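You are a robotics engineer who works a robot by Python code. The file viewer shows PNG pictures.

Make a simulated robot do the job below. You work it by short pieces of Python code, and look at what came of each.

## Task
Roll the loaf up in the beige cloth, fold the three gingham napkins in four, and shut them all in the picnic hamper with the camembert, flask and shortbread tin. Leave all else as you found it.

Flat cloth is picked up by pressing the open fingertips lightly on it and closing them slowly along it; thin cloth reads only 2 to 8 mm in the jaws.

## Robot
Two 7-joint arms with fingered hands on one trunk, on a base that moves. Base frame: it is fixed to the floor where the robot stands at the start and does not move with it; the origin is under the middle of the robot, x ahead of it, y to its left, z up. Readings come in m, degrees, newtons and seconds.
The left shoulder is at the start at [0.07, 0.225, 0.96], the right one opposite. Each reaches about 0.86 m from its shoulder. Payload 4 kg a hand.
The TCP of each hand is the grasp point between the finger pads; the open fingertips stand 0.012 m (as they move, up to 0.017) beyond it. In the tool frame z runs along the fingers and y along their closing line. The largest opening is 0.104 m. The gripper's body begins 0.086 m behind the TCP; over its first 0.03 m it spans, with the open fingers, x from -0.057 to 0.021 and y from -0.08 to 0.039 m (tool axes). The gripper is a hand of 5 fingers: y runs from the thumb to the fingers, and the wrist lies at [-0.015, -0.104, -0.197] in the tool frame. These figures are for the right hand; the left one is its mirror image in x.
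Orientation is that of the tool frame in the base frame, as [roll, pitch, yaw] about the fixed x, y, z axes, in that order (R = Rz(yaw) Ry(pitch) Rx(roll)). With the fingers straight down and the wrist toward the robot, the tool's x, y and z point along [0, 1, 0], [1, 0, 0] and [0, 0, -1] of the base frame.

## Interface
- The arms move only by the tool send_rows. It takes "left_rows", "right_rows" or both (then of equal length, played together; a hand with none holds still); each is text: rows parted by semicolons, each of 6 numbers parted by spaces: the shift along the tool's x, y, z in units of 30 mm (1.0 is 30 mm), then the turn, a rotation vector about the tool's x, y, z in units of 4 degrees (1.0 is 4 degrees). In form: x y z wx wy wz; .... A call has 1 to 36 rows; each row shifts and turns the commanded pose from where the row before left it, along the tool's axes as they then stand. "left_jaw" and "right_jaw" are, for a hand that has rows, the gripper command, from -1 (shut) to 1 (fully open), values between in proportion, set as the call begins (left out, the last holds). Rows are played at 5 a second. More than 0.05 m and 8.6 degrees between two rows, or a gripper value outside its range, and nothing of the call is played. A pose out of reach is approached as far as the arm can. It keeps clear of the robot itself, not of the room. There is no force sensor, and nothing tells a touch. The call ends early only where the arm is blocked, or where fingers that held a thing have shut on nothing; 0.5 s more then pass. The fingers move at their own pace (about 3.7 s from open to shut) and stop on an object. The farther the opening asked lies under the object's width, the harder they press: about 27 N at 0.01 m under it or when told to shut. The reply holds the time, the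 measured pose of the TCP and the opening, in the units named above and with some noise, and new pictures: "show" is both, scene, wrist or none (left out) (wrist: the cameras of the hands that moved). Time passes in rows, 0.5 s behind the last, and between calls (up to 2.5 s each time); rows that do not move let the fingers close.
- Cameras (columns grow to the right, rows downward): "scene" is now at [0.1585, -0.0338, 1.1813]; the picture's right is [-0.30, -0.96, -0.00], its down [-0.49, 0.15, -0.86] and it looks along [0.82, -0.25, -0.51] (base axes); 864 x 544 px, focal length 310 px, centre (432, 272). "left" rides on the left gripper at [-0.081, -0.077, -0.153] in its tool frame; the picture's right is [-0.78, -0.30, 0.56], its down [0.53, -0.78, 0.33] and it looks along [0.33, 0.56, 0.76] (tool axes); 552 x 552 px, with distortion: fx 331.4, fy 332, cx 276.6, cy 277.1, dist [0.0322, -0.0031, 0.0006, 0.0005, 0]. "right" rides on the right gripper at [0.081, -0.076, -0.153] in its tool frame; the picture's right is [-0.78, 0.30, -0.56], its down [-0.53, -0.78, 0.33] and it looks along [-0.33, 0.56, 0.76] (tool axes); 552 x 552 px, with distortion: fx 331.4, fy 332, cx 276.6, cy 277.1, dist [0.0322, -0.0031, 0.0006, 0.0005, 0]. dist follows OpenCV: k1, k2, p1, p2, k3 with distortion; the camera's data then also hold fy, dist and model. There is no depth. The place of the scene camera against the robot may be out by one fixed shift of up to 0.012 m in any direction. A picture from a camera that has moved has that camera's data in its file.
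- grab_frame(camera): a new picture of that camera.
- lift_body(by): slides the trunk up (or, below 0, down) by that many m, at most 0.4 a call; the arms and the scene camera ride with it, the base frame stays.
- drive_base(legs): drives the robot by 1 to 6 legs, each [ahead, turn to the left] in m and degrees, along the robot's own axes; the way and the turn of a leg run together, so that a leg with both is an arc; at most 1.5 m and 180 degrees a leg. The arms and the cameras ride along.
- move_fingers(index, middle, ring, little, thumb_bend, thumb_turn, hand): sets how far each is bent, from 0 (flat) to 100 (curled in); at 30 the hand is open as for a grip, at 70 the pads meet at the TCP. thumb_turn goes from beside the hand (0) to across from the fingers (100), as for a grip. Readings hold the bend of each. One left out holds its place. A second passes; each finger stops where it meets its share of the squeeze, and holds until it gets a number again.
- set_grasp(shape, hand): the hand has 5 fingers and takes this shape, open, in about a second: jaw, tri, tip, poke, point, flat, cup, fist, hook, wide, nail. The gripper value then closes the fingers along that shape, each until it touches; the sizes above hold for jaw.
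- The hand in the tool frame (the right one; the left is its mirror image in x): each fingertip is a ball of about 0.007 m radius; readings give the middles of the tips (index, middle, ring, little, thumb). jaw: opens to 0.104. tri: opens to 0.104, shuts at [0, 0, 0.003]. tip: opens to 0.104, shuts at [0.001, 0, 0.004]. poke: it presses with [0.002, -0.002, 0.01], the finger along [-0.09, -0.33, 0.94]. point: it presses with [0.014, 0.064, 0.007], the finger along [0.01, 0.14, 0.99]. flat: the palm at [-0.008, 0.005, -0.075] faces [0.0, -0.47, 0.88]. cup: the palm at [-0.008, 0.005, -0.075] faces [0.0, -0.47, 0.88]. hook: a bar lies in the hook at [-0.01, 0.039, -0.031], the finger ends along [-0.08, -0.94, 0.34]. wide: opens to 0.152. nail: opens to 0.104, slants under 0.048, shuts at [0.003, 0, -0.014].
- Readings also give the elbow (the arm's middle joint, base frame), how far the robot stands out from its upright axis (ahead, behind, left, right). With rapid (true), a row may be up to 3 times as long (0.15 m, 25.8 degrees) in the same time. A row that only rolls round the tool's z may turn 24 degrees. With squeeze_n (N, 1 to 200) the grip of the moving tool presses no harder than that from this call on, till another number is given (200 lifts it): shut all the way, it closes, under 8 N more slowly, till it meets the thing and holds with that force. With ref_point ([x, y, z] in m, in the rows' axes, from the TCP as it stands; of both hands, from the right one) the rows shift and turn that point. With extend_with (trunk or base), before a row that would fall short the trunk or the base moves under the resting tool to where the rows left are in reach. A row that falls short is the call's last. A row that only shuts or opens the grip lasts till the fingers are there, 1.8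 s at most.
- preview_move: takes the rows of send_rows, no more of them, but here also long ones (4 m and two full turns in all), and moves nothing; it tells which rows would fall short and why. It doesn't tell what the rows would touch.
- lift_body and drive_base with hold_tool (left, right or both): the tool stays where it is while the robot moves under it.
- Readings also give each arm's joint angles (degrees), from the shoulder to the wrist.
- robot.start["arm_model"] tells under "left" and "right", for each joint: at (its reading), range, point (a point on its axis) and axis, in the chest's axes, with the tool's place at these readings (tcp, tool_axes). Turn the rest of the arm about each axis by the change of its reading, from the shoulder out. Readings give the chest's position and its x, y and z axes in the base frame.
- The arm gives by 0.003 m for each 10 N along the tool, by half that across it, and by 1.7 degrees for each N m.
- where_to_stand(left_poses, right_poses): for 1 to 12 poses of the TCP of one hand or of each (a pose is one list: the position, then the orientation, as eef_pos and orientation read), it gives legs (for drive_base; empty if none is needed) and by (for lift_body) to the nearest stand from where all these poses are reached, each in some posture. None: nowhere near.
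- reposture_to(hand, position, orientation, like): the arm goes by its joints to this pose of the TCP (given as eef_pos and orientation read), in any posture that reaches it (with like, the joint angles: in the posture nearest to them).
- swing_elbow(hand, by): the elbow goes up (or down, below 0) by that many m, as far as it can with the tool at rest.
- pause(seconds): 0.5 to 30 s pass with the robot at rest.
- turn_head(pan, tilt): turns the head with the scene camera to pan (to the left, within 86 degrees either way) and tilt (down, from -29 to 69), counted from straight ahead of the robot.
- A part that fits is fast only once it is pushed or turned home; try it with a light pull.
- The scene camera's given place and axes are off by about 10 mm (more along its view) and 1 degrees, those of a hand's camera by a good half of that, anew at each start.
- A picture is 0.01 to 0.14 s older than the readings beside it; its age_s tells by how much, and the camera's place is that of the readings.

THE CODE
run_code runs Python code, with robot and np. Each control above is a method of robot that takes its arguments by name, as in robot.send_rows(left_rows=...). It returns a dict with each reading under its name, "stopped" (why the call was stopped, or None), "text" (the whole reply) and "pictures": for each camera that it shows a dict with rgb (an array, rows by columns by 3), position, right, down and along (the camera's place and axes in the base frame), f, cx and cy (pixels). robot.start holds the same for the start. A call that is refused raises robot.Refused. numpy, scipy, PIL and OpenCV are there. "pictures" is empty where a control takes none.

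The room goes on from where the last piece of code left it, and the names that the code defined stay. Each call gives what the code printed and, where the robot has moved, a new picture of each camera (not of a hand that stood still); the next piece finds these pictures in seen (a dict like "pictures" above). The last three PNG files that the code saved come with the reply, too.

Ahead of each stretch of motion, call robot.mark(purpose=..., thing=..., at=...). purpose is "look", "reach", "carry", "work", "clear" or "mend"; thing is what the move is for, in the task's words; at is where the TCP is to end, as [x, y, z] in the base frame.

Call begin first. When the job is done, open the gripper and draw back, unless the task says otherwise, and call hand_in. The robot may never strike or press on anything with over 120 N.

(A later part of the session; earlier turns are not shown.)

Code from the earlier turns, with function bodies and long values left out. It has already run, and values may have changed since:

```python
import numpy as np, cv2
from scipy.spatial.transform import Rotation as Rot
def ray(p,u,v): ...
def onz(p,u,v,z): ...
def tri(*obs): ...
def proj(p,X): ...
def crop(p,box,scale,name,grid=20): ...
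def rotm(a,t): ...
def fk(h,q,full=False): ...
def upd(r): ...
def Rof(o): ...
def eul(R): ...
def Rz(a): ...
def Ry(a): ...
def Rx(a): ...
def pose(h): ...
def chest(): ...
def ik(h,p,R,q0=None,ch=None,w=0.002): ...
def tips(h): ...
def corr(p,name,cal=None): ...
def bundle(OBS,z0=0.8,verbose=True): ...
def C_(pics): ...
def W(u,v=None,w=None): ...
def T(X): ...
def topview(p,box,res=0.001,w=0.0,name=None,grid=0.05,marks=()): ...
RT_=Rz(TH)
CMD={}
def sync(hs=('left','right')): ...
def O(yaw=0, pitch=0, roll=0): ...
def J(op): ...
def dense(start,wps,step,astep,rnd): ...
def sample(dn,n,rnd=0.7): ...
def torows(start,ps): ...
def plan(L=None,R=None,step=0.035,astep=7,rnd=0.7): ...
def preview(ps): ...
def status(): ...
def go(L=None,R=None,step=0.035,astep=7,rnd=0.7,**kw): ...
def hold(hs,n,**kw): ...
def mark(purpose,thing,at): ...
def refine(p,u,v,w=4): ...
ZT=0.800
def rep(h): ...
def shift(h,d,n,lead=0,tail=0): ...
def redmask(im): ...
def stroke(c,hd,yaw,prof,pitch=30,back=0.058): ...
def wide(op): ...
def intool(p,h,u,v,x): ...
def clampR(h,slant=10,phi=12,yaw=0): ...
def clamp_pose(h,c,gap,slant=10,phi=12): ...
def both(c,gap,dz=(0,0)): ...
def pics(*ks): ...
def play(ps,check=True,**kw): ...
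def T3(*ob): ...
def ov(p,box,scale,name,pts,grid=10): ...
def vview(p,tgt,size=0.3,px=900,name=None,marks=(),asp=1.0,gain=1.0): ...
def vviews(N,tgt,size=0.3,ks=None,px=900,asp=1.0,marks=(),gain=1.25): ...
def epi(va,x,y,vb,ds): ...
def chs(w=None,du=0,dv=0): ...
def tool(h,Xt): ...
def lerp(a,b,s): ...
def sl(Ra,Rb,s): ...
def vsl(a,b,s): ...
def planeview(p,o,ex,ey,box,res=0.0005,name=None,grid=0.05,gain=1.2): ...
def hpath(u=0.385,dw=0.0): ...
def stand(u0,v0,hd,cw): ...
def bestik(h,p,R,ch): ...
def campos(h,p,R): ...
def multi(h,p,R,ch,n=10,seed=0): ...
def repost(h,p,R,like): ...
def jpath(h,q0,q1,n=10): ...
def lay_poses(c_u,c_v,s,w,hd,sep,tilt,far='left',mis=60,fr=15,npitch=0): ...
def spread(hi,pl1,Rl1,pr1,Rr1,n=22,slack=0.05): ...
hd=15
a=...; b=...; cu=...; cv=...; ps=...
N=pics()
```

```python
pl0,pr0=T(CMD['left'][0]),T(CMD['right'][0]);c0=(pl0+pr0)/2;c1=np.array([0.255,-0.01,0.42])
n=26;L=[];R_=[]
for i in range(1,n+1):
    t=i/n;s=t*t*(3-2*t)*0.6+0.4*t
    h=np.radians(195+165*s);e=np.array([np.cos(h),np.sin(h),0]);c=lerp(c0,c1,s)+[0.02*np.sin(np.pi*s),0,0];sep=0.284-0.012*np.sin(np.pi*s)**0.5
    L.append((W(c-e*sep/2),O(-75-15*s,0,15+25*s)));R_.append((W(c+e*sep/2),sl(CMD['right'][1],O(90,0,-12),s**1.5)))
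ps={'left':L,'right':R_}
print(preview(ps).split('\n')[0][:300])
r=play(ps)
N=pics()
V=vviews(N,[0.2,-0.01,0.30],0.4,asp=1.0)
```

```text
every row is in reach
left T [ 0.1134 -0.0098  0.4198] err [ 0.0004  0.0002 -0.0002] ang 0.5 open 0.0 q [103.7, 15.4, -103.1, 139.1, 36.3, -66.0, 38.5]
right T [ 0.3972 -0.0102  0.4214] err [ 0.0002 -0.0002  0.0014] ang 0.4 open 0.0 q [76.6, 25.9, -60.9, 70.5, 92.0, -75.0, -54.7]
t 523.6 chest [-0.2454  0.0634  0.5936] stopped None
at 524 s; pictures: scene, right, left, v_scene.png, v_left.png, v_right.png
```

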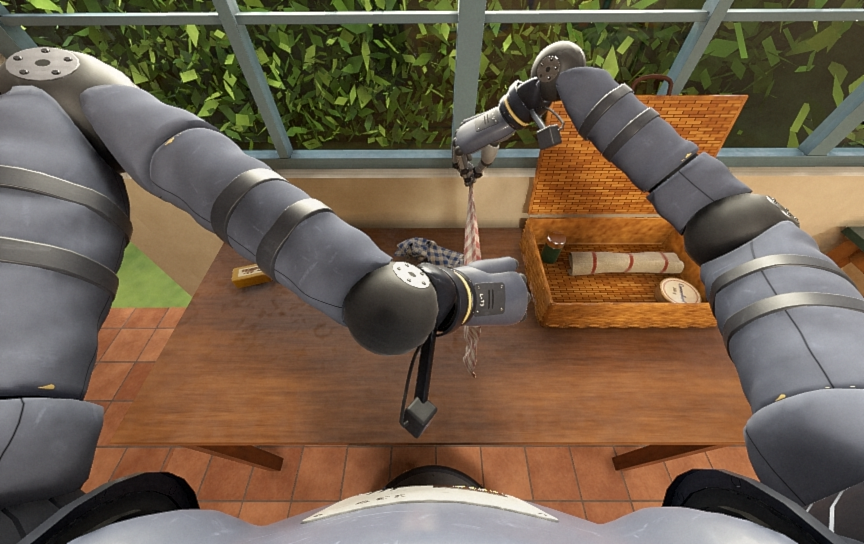

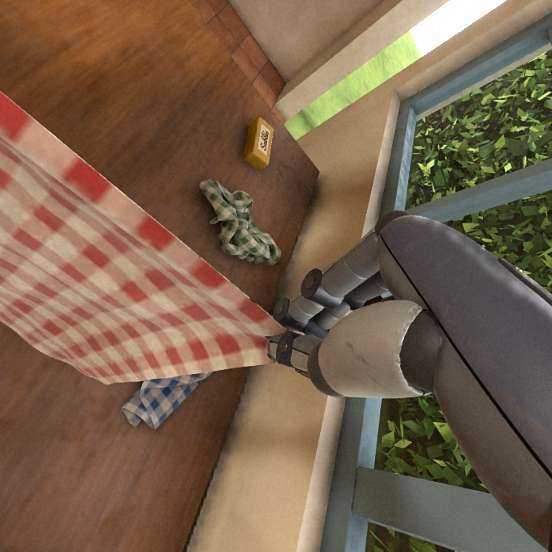

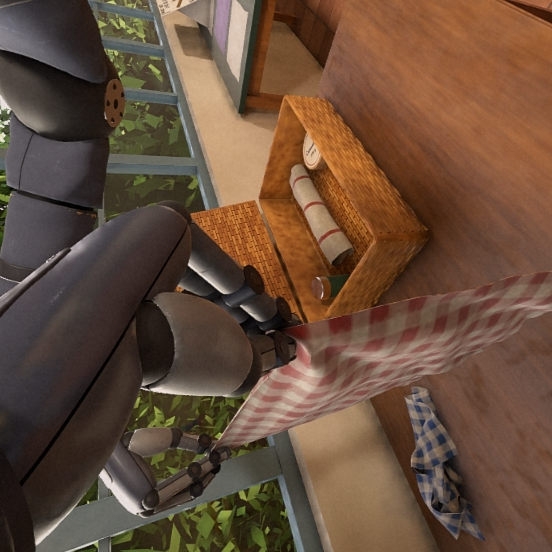

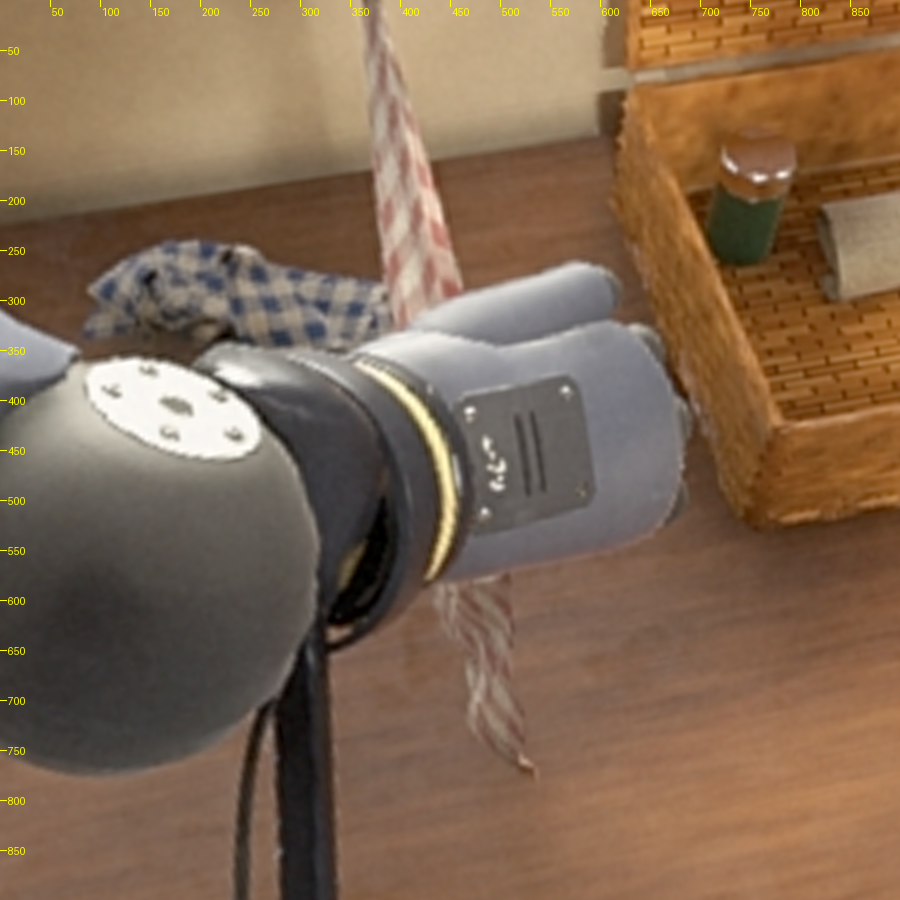

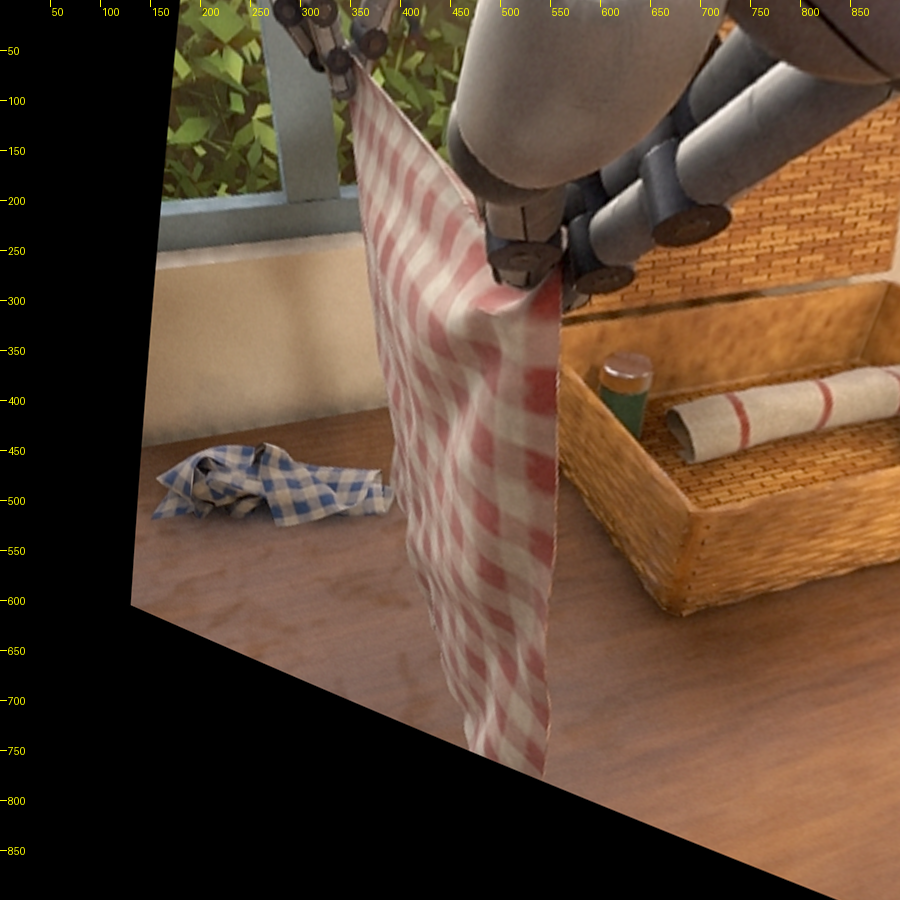

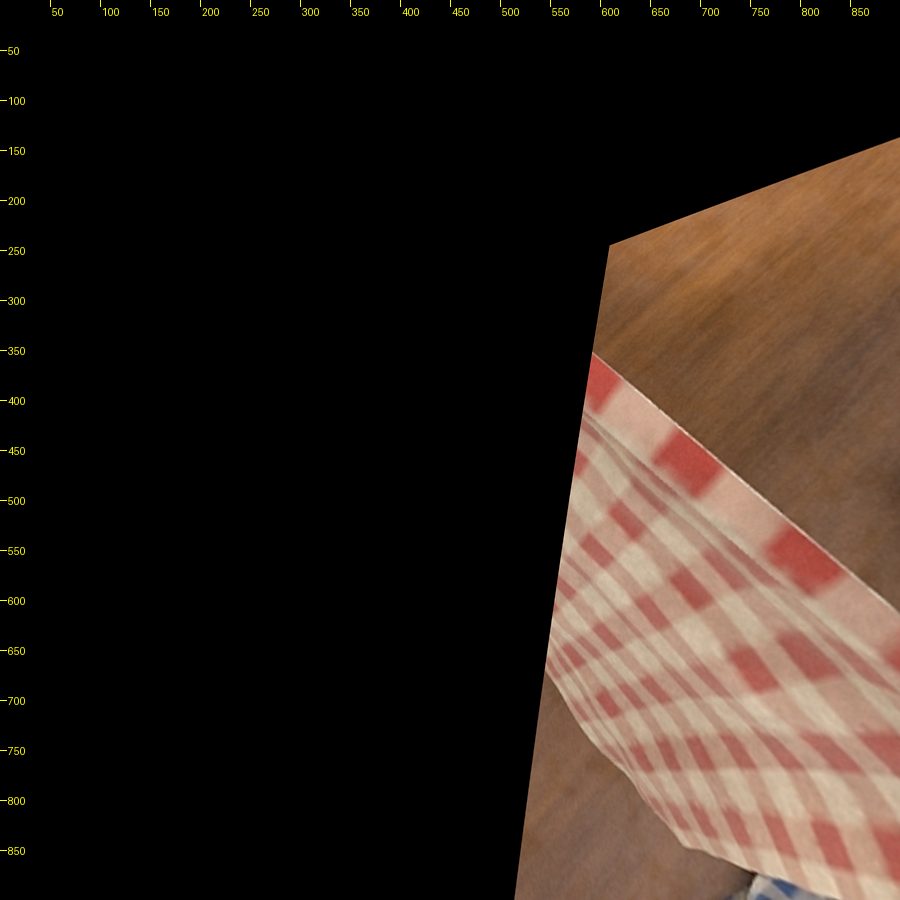

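```python
mark('work','red napkin: lay it flat for the first fold',W(0.385,0.23,0.125))
r=robot.lift_body(by=-0.105);upd(r);sync();status()
def pair(uL,uR,v,w,tilt,rl=25,rr=-15,dv=0):
    Tl=Rot.from_rotvec(RT_@np.array([1.,0,0])*np.radians(tilt)).as_matrix()
    return (W(uL,v,w),Tl@O(-90,0,rl)),(W(uR,v+dv,w),Tl@O(90,0,rr))
P=[pair(0.108,0.391,0.07,0.26,0,32),pair(0.102,0.385,0.235,0.125,8,25)]
r=go(L=[p[0] for p in P],R=[p[1] for p in P],step=0.022,astep=4)
N=pics()
topview(N['scene'],(0.02,0.49,-0.14,0.38),0.0006,w=0.002,name='top.png');
```

```text
left T [ 0.1127 -0.0105  0.3157] err [0. 0. 0.] ang 0.0 open 0.0 q [104.2, 15.1, -103.4, 139.1, 36.3, -65.7, 38.9]
right T [ 0.3967 -0.0111  0.3175] err [0. 0. 0.] ang 0.0 open 0.0 q [77.0, 26.1, -61.5, 70.6, 92.5, -74.6, -54.6]
t 526.2 chest [-0.2459  0.0635  0.4893] stopped None
Traceback (most recent call last):
  File "code173", line 7, in <module>
    r=go(L=[p[0] for p in P],R=[p[1] for p in P],step=0.022,astep=4)
  File "code14", line 71, in go
    def go(L=None,R=None,step=0.035,astep=7,rnd=0.7,**kw): return play(plan(L,R,step,astep,rnd),**kw)
                                                                  ~~~~^^^^^^^^^^^^^^^^^^^^^^^^^^^^^^^
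  File "code98", line 8, in play
    if not t.startswith('every row is in reach'): raise RuntimeError('preview: '+t[:600])
                                                  ^^^^^^^^^^^^^^^^^^^^^^^^^^^^^^^^^^^^^^^
RuntimeError: preview: left hand would fall short: row 5, 6, 7, 9 (row 5: joint 4 at its end (1 is at the shoulder); short by 0.011 m and 1.0 degrees; another posture of the arm reaches the last pose; with extend_with the robot looks for a place from which the rows are in reach)
left fingertips at the last pose, as now bent (base frame): [[0.65, -0.848, 0.919], [0.665, -0.847, 0.926], [0.678, -0.845, 0.937], [0.687, -0.85, 0.953], [0.656, -0.84, 0.924]]
right fingertips at the last pose, as now bent (base frame): [[0.928, -0.816, 0.918], [0.945, -0.82, 0.923], [0.961, -0.821, 0.931], [0.972, -0.819, 0.947], [0.935,
at 526 s; pictures: scene, right, left
```

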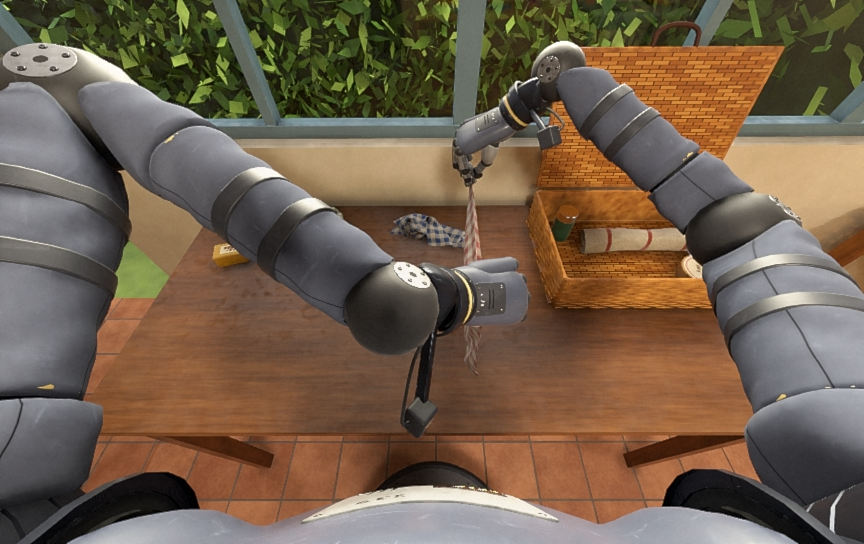

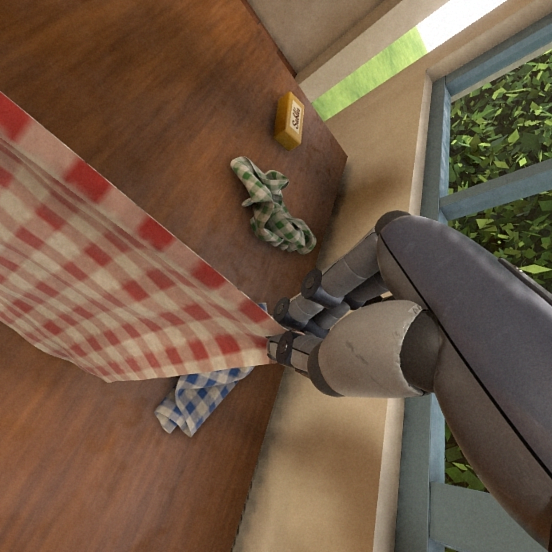

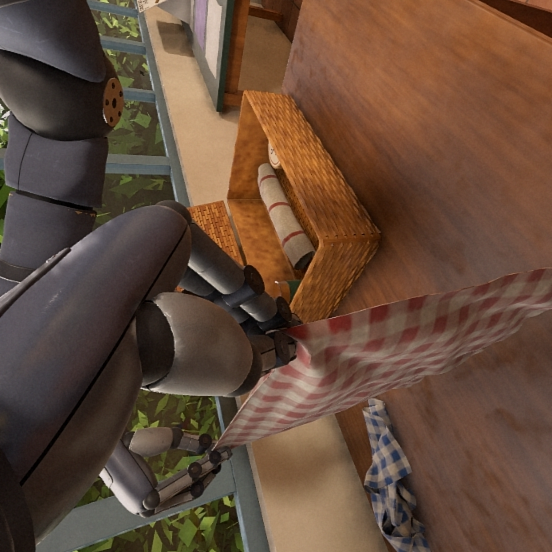

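```python
P=[pair(0.11,0.393,0.07,0.26,0,15),pair(0.104,0.387,0.235,0.125,8,12)]
r=go(L=[p[0] for p in P],R=[p[1] for p in P],step=0.022,astep=5)
N=pics()
topview(N['scene'],(0.02,0.49,-0.14,0.38),0.0006,w=0.002,name='top.png');
```

```text
left T [0.1049 0.2364 0.1257] err [0.0009 0.0014 0.0007] ang 0.4 open 0.0 q [90.5, 61.9, -126.3, 131.7, 60.5, -33.0, -17.1]
right T [0.3865 0.2363 0.1246] err [-0.0005  0.0013 -0.0004] ang 0.1 open 0.0 q [65.5, -7.1, -76.0, 38.8, 93.0, -42.1, -64.8]
t 530.4 chest [-0.2456  0.0633  0.4888] stopped None
at 530 s; pictures: scene, right, left, top.png
```

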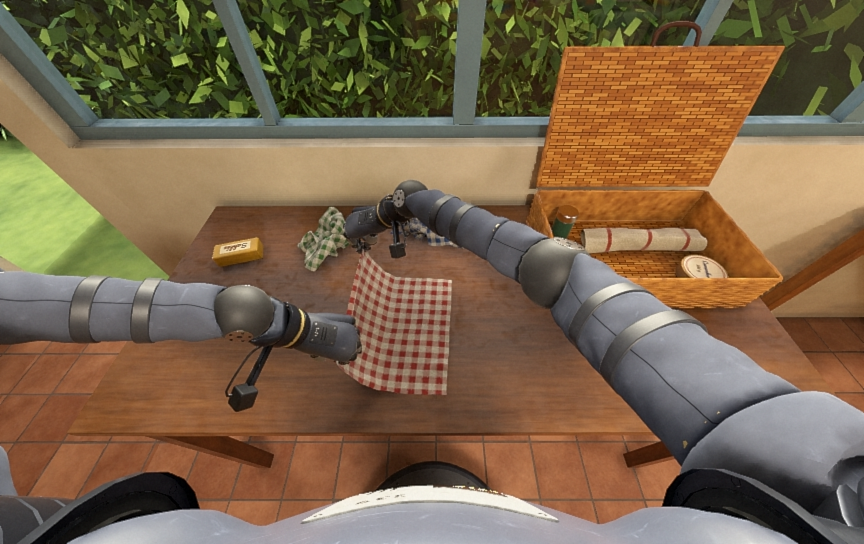

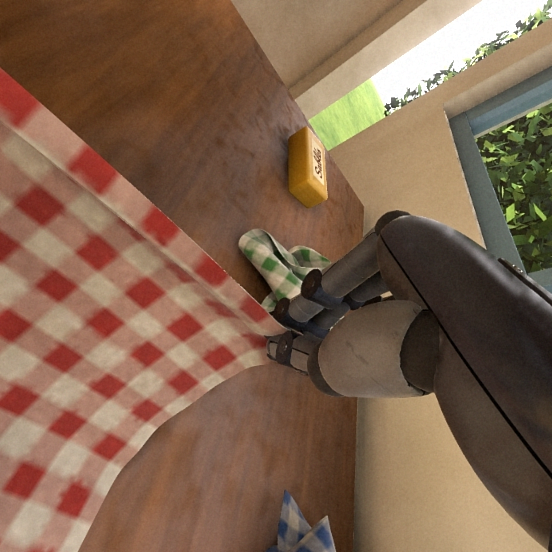

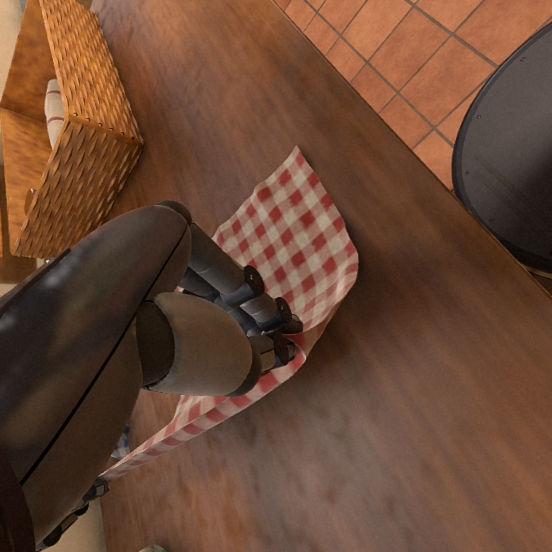

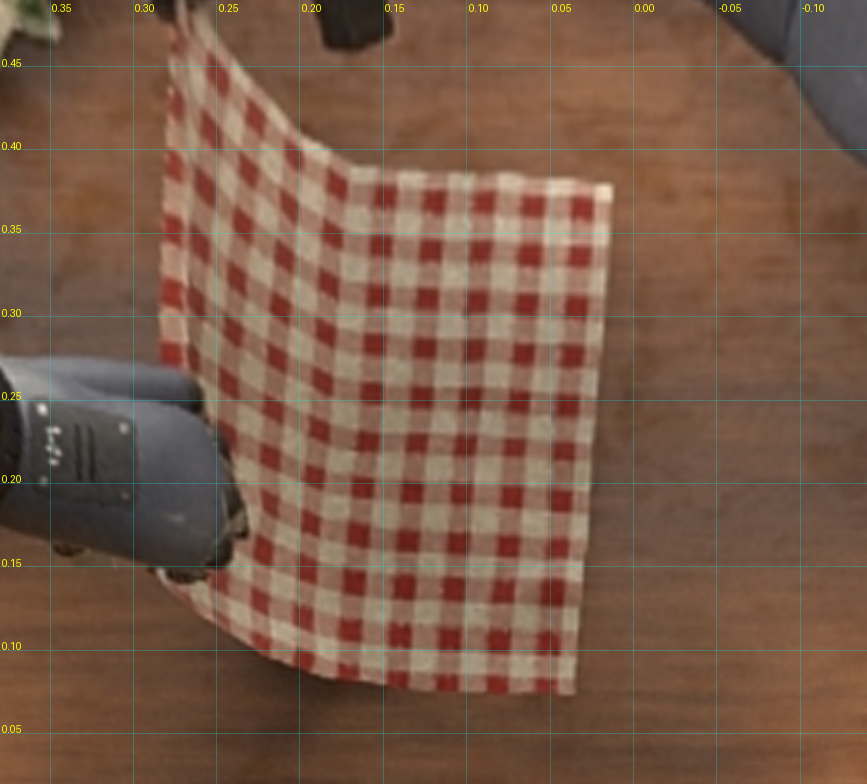

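```python
print(T(onz(N['left'],297,146,ZT+0.002)).round(4))
mark('work','red napkin: first fold',W(0.369,0.03,0.021))
P=[pair(0.098,0.381,0.185,0.13,10,10,-12,-0.008),pair(0.091,0.374,0.113,0.093,16,8,-10,-0.016),pair(0.087,0.369,0.062,0.042,22,6,-8,-0.021),pair(0.086,0.368,0.051,0.022,24,6,-8,-0.021)]
r=go(L=[p[0] for p in P],R=[p[1] for p in P],step=0.018,astep=4)
N=pics()
topview(N['scene'],(0.02,0.49,-0.14,0.38),0.0006,w=0.003,name='top.png');
V=vviews(N,[0.37,0.03,0.01],0.16,ks=['right']);V.update(vviews(N,[0.085,0.05,0.01],0.16,ks=['left']))
```

```text
[0.0756 0.0354 0.002 ]
left T [0.0877 0.0535 0.0213] err [ 0.0017  0.0025 -0.0007] ang 0.5 open 0.0 q [70.9, 12.8, -117.1, 105.7, 52.0, -55.8, 14.1]
right T [0.3674 0.0313 0.0205] err [-0.0006  0.0013 -0.0015] ang 0.1 open 0.0 q [48.8, 12.6, -56.1, 34.1, 117.8, -58.8, -107.3]
t 534.0 chest [-0.2457  0.0635  0.4891] stopped None
at 534 s; pictures: scene, right, left, top.png, v_right.png, v_left.png
```

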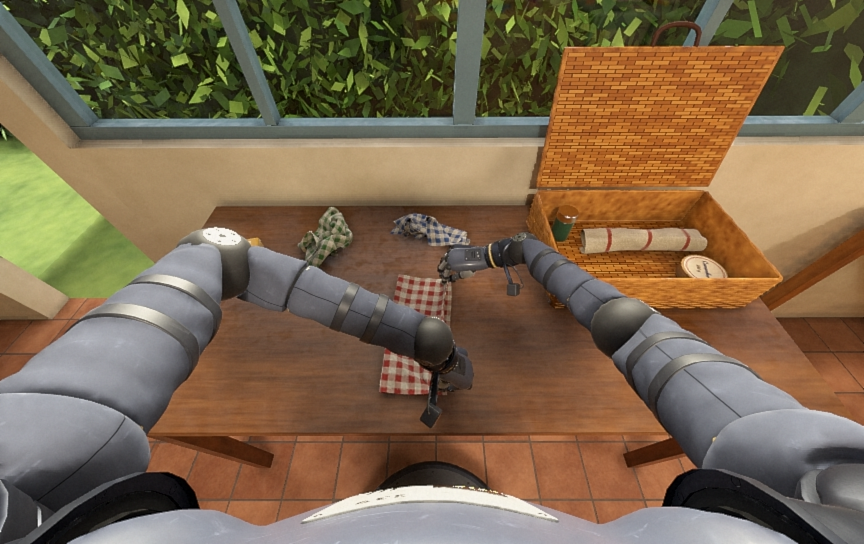

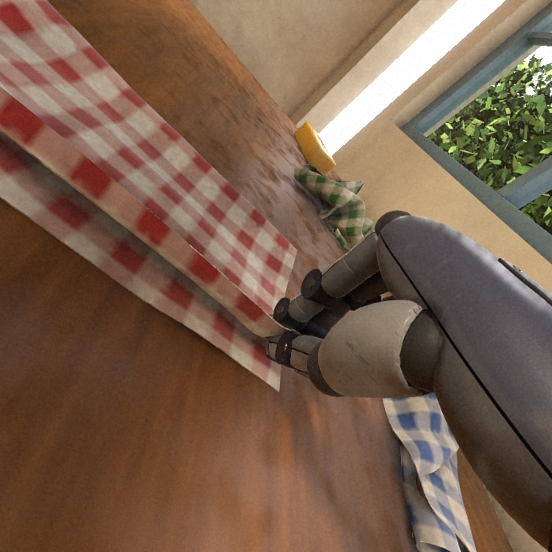

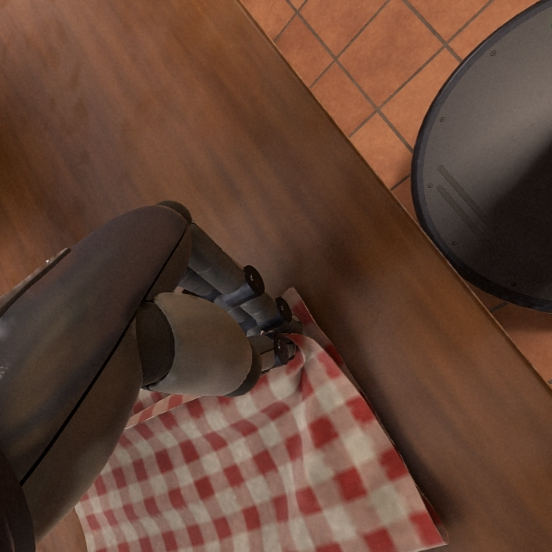

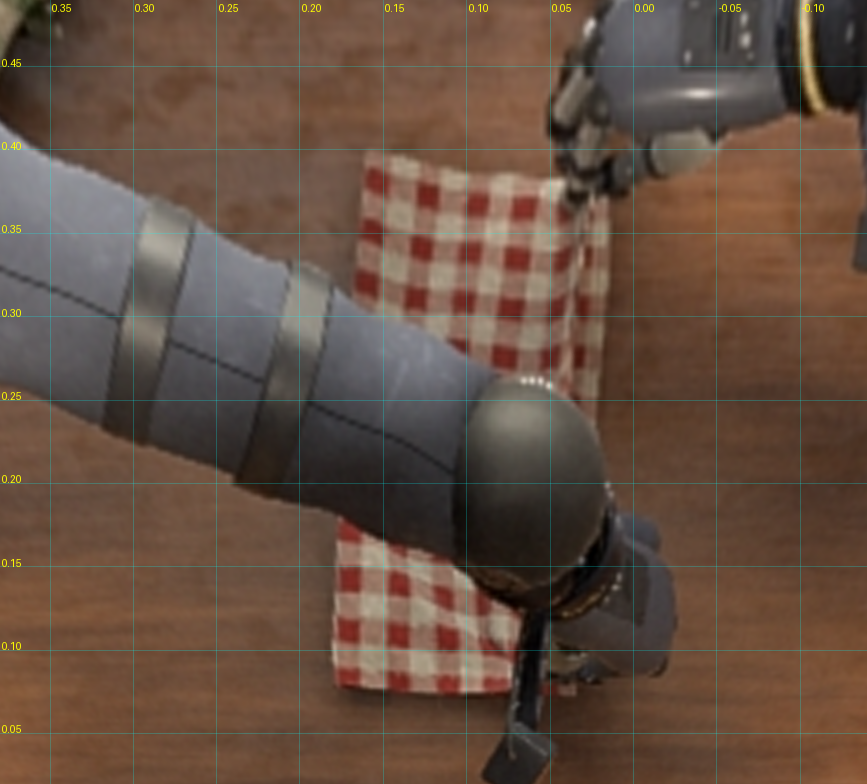

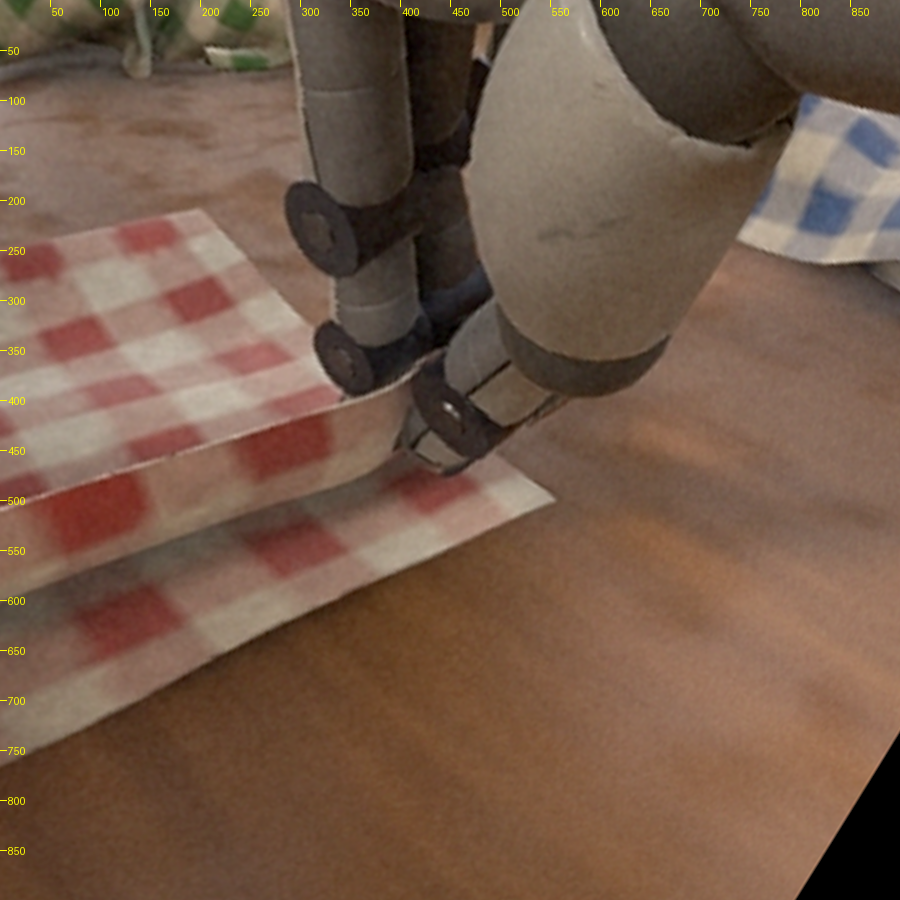

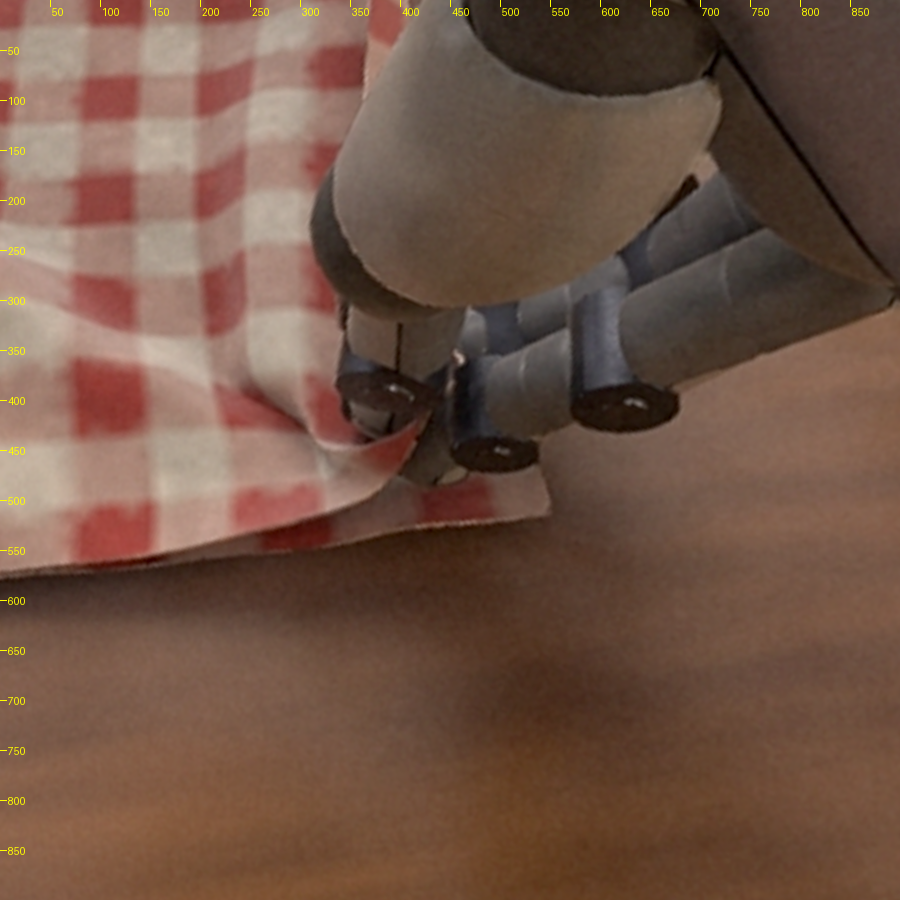

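```python
mark('clear','red napkin: let go after the first fold',W(0.368,0.01,0.06))
ps={'left':shift('left',(0,-0.004,0.004),4),'right':shift('right',(0,-0.004,0.004),4)}
r=play(ps,jl=0.03,jr=0.03,quiet=True)
def s4(c,hd,sep,w,pitch=3,roll=15,yo=8):
    n_=np.array([-np.sin(np.radians(hd)),np.cos(np.radians(hd)),0]);c=np.array([c[0],c[1],w])
    return (W(c+n_*sep/2),O(hd-yo,pitch,-roll)),(W(c-n_*sep/2),O(hd+yo,pitch,roll))
a,b=s4((0.231,0.098),-4.5,0.20,0.11,roll=20,yo=15)
mark('reach','red napkin, middle line of the folded strip',b[0])
pl,Rl=CMD['left'];pr,Rr=CMD['right']
ps=plan(L=[(pl+RT_@np.array([0,-0.014,0.035]),Rl,0.015),(W(0.11,0.10,0.12),O(-70,-8,0)),a],
        R=[(pr+RT_@np.array([0,-0.014,0.035]),Rr,0.015),(W(0.34,-0.01,0.11),O(70,15,0)),b],step=0.03,astep=6)
r=play(ps,jl=0.095,jr=0.095)
N=pics()
for k in N: topview(N[k],(0.02,0.45,-0.06,0.26),0.0005,w=0.003,name='top_%s.png'%k);
```

```text
left T [0.2391 0.1989 0.1111] err [0.0002 0.0012 0.0011] ang 0.4 open 0.0951 q [59.8, 56.6, -91.1, 111.7, 41.5, -31.5, 60.4]
right T [ 0.2229 -0.0013  0.1091] err [-0.0003  0.0004 -0.0009] ang 0.4 open 0.094 q [32.3, 42.8, -61.5, 117.0, 24.5, -55.4, 64.8]
t 539.7 chest [-0.2456  0.0634  0.4886] stopped None
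at 540 s; pictures: scene, right, left, top_scene.png, top_left.png, top_right.png
```

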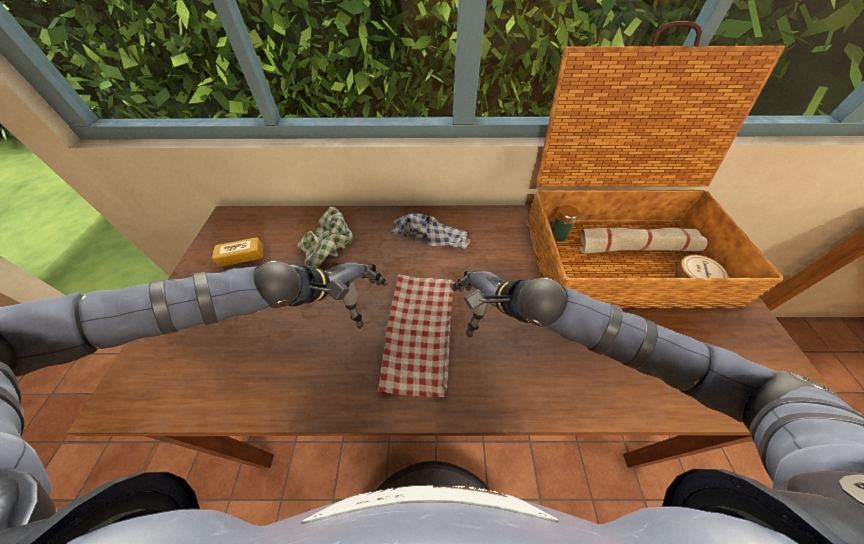

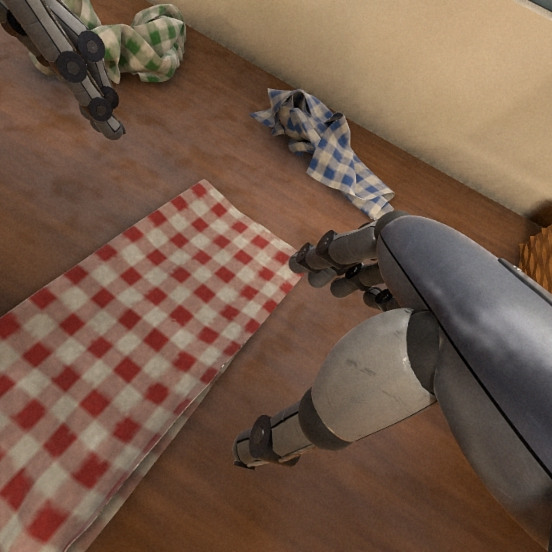

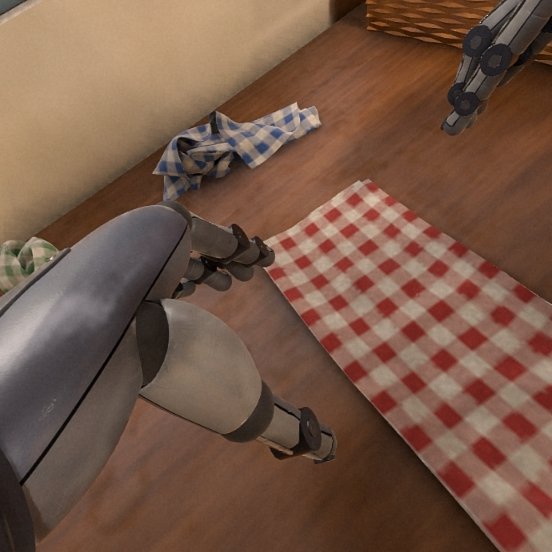

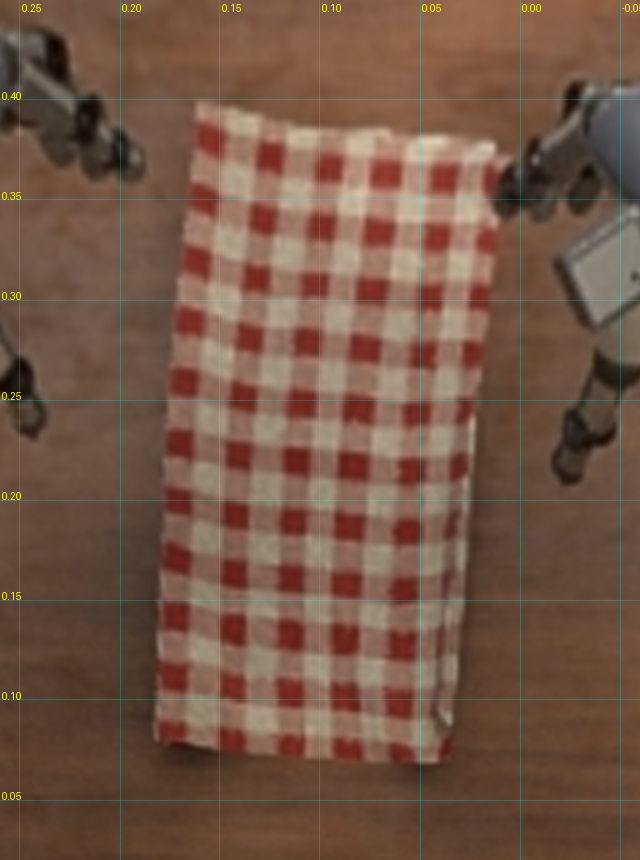

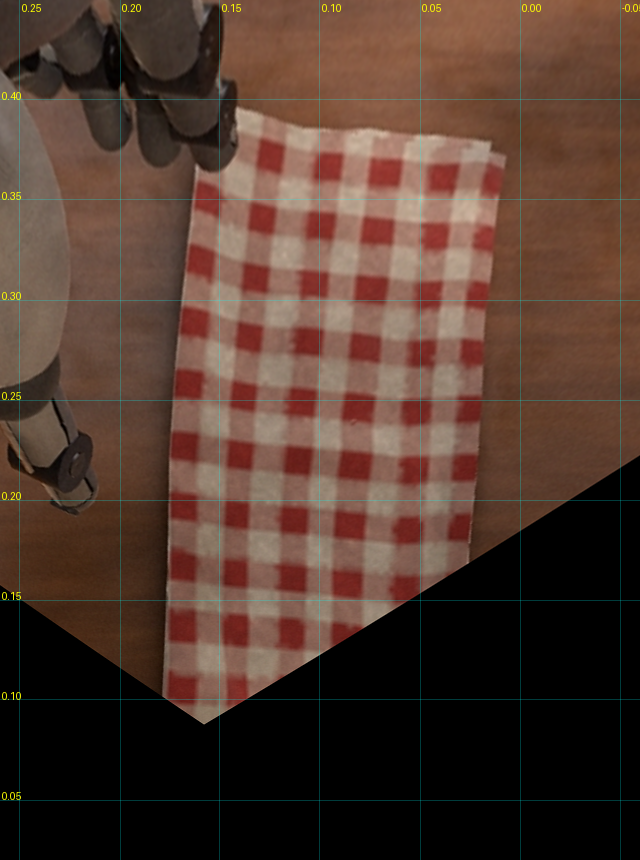

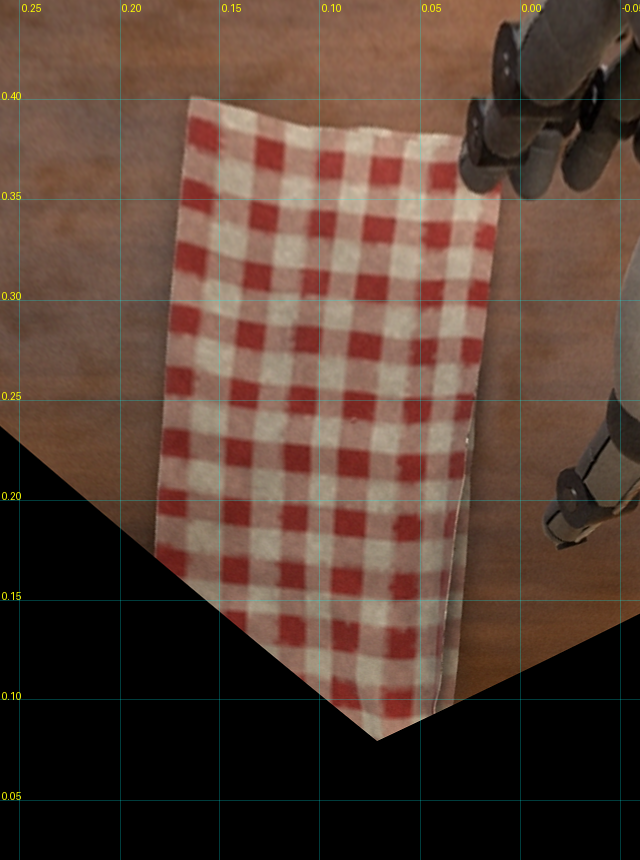

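```python
c4=(0.227,0.0995);h4=-3.5;sep=0.112
a1,b1=s4(c4,h4,sep+0.006,0.045);a2,b2=s4(c4,h4,sep,0.0115)
print(np.linalg.norm(campos('left',*a2)-campos('right',*b2)))
mark('reach','red napkin, middle line of the folded strip',b2[0])
r=go(L=[a1,a2+(0.009,)],R=[b1,b2+(0.009,)],step=0.025,astep=4)
for h in('left','right'): rep(h)
N=pics()
V=vviews(N,[0.227,0.10,0.01],0.26,asp=1.2)
```

```text
0.05933230820021402
left T [0.2308 0.1575 0.0137] err [0.0003 0.0021 0.0022] ang 0.3 open 0.0951 q [42.8, 43.1, -85.5, 102.9, 12.4, -41.0, 79.4]
right T [0.224  0.0447 0.0142] err [0.0004 0.0011 0.0027] ang 0.5 open 0.0963 q [25.9, 28.1, -65.8, 101.9, 4.3, -57.2, 72.6]
t 541.9 chest [-0.2462  0.0633  0.49  ] stopped None
left cmd w 0.0115 meas [0.2308 0.1575 0.0137] tips w [0.0144 0.0093 0.0104 0.0228 0.0072] tips y [ 0.0539  0.0549  0.0554  0.0546 -0.0566] open 0.0951 ang 0.3
right cmd w 0.0115 meas [0.224  0.0447 0.0142] tips w [0.0154 0.0112 0.0091 0.0215 0.0082] tips y [ 0.0547  0.0561  0.0546  0.051  -0.056 ] open 0.0963 ang 0.5
at 542 s; pictures: scene, right, left, v_scene.png, v_left.png, v_right.png
```

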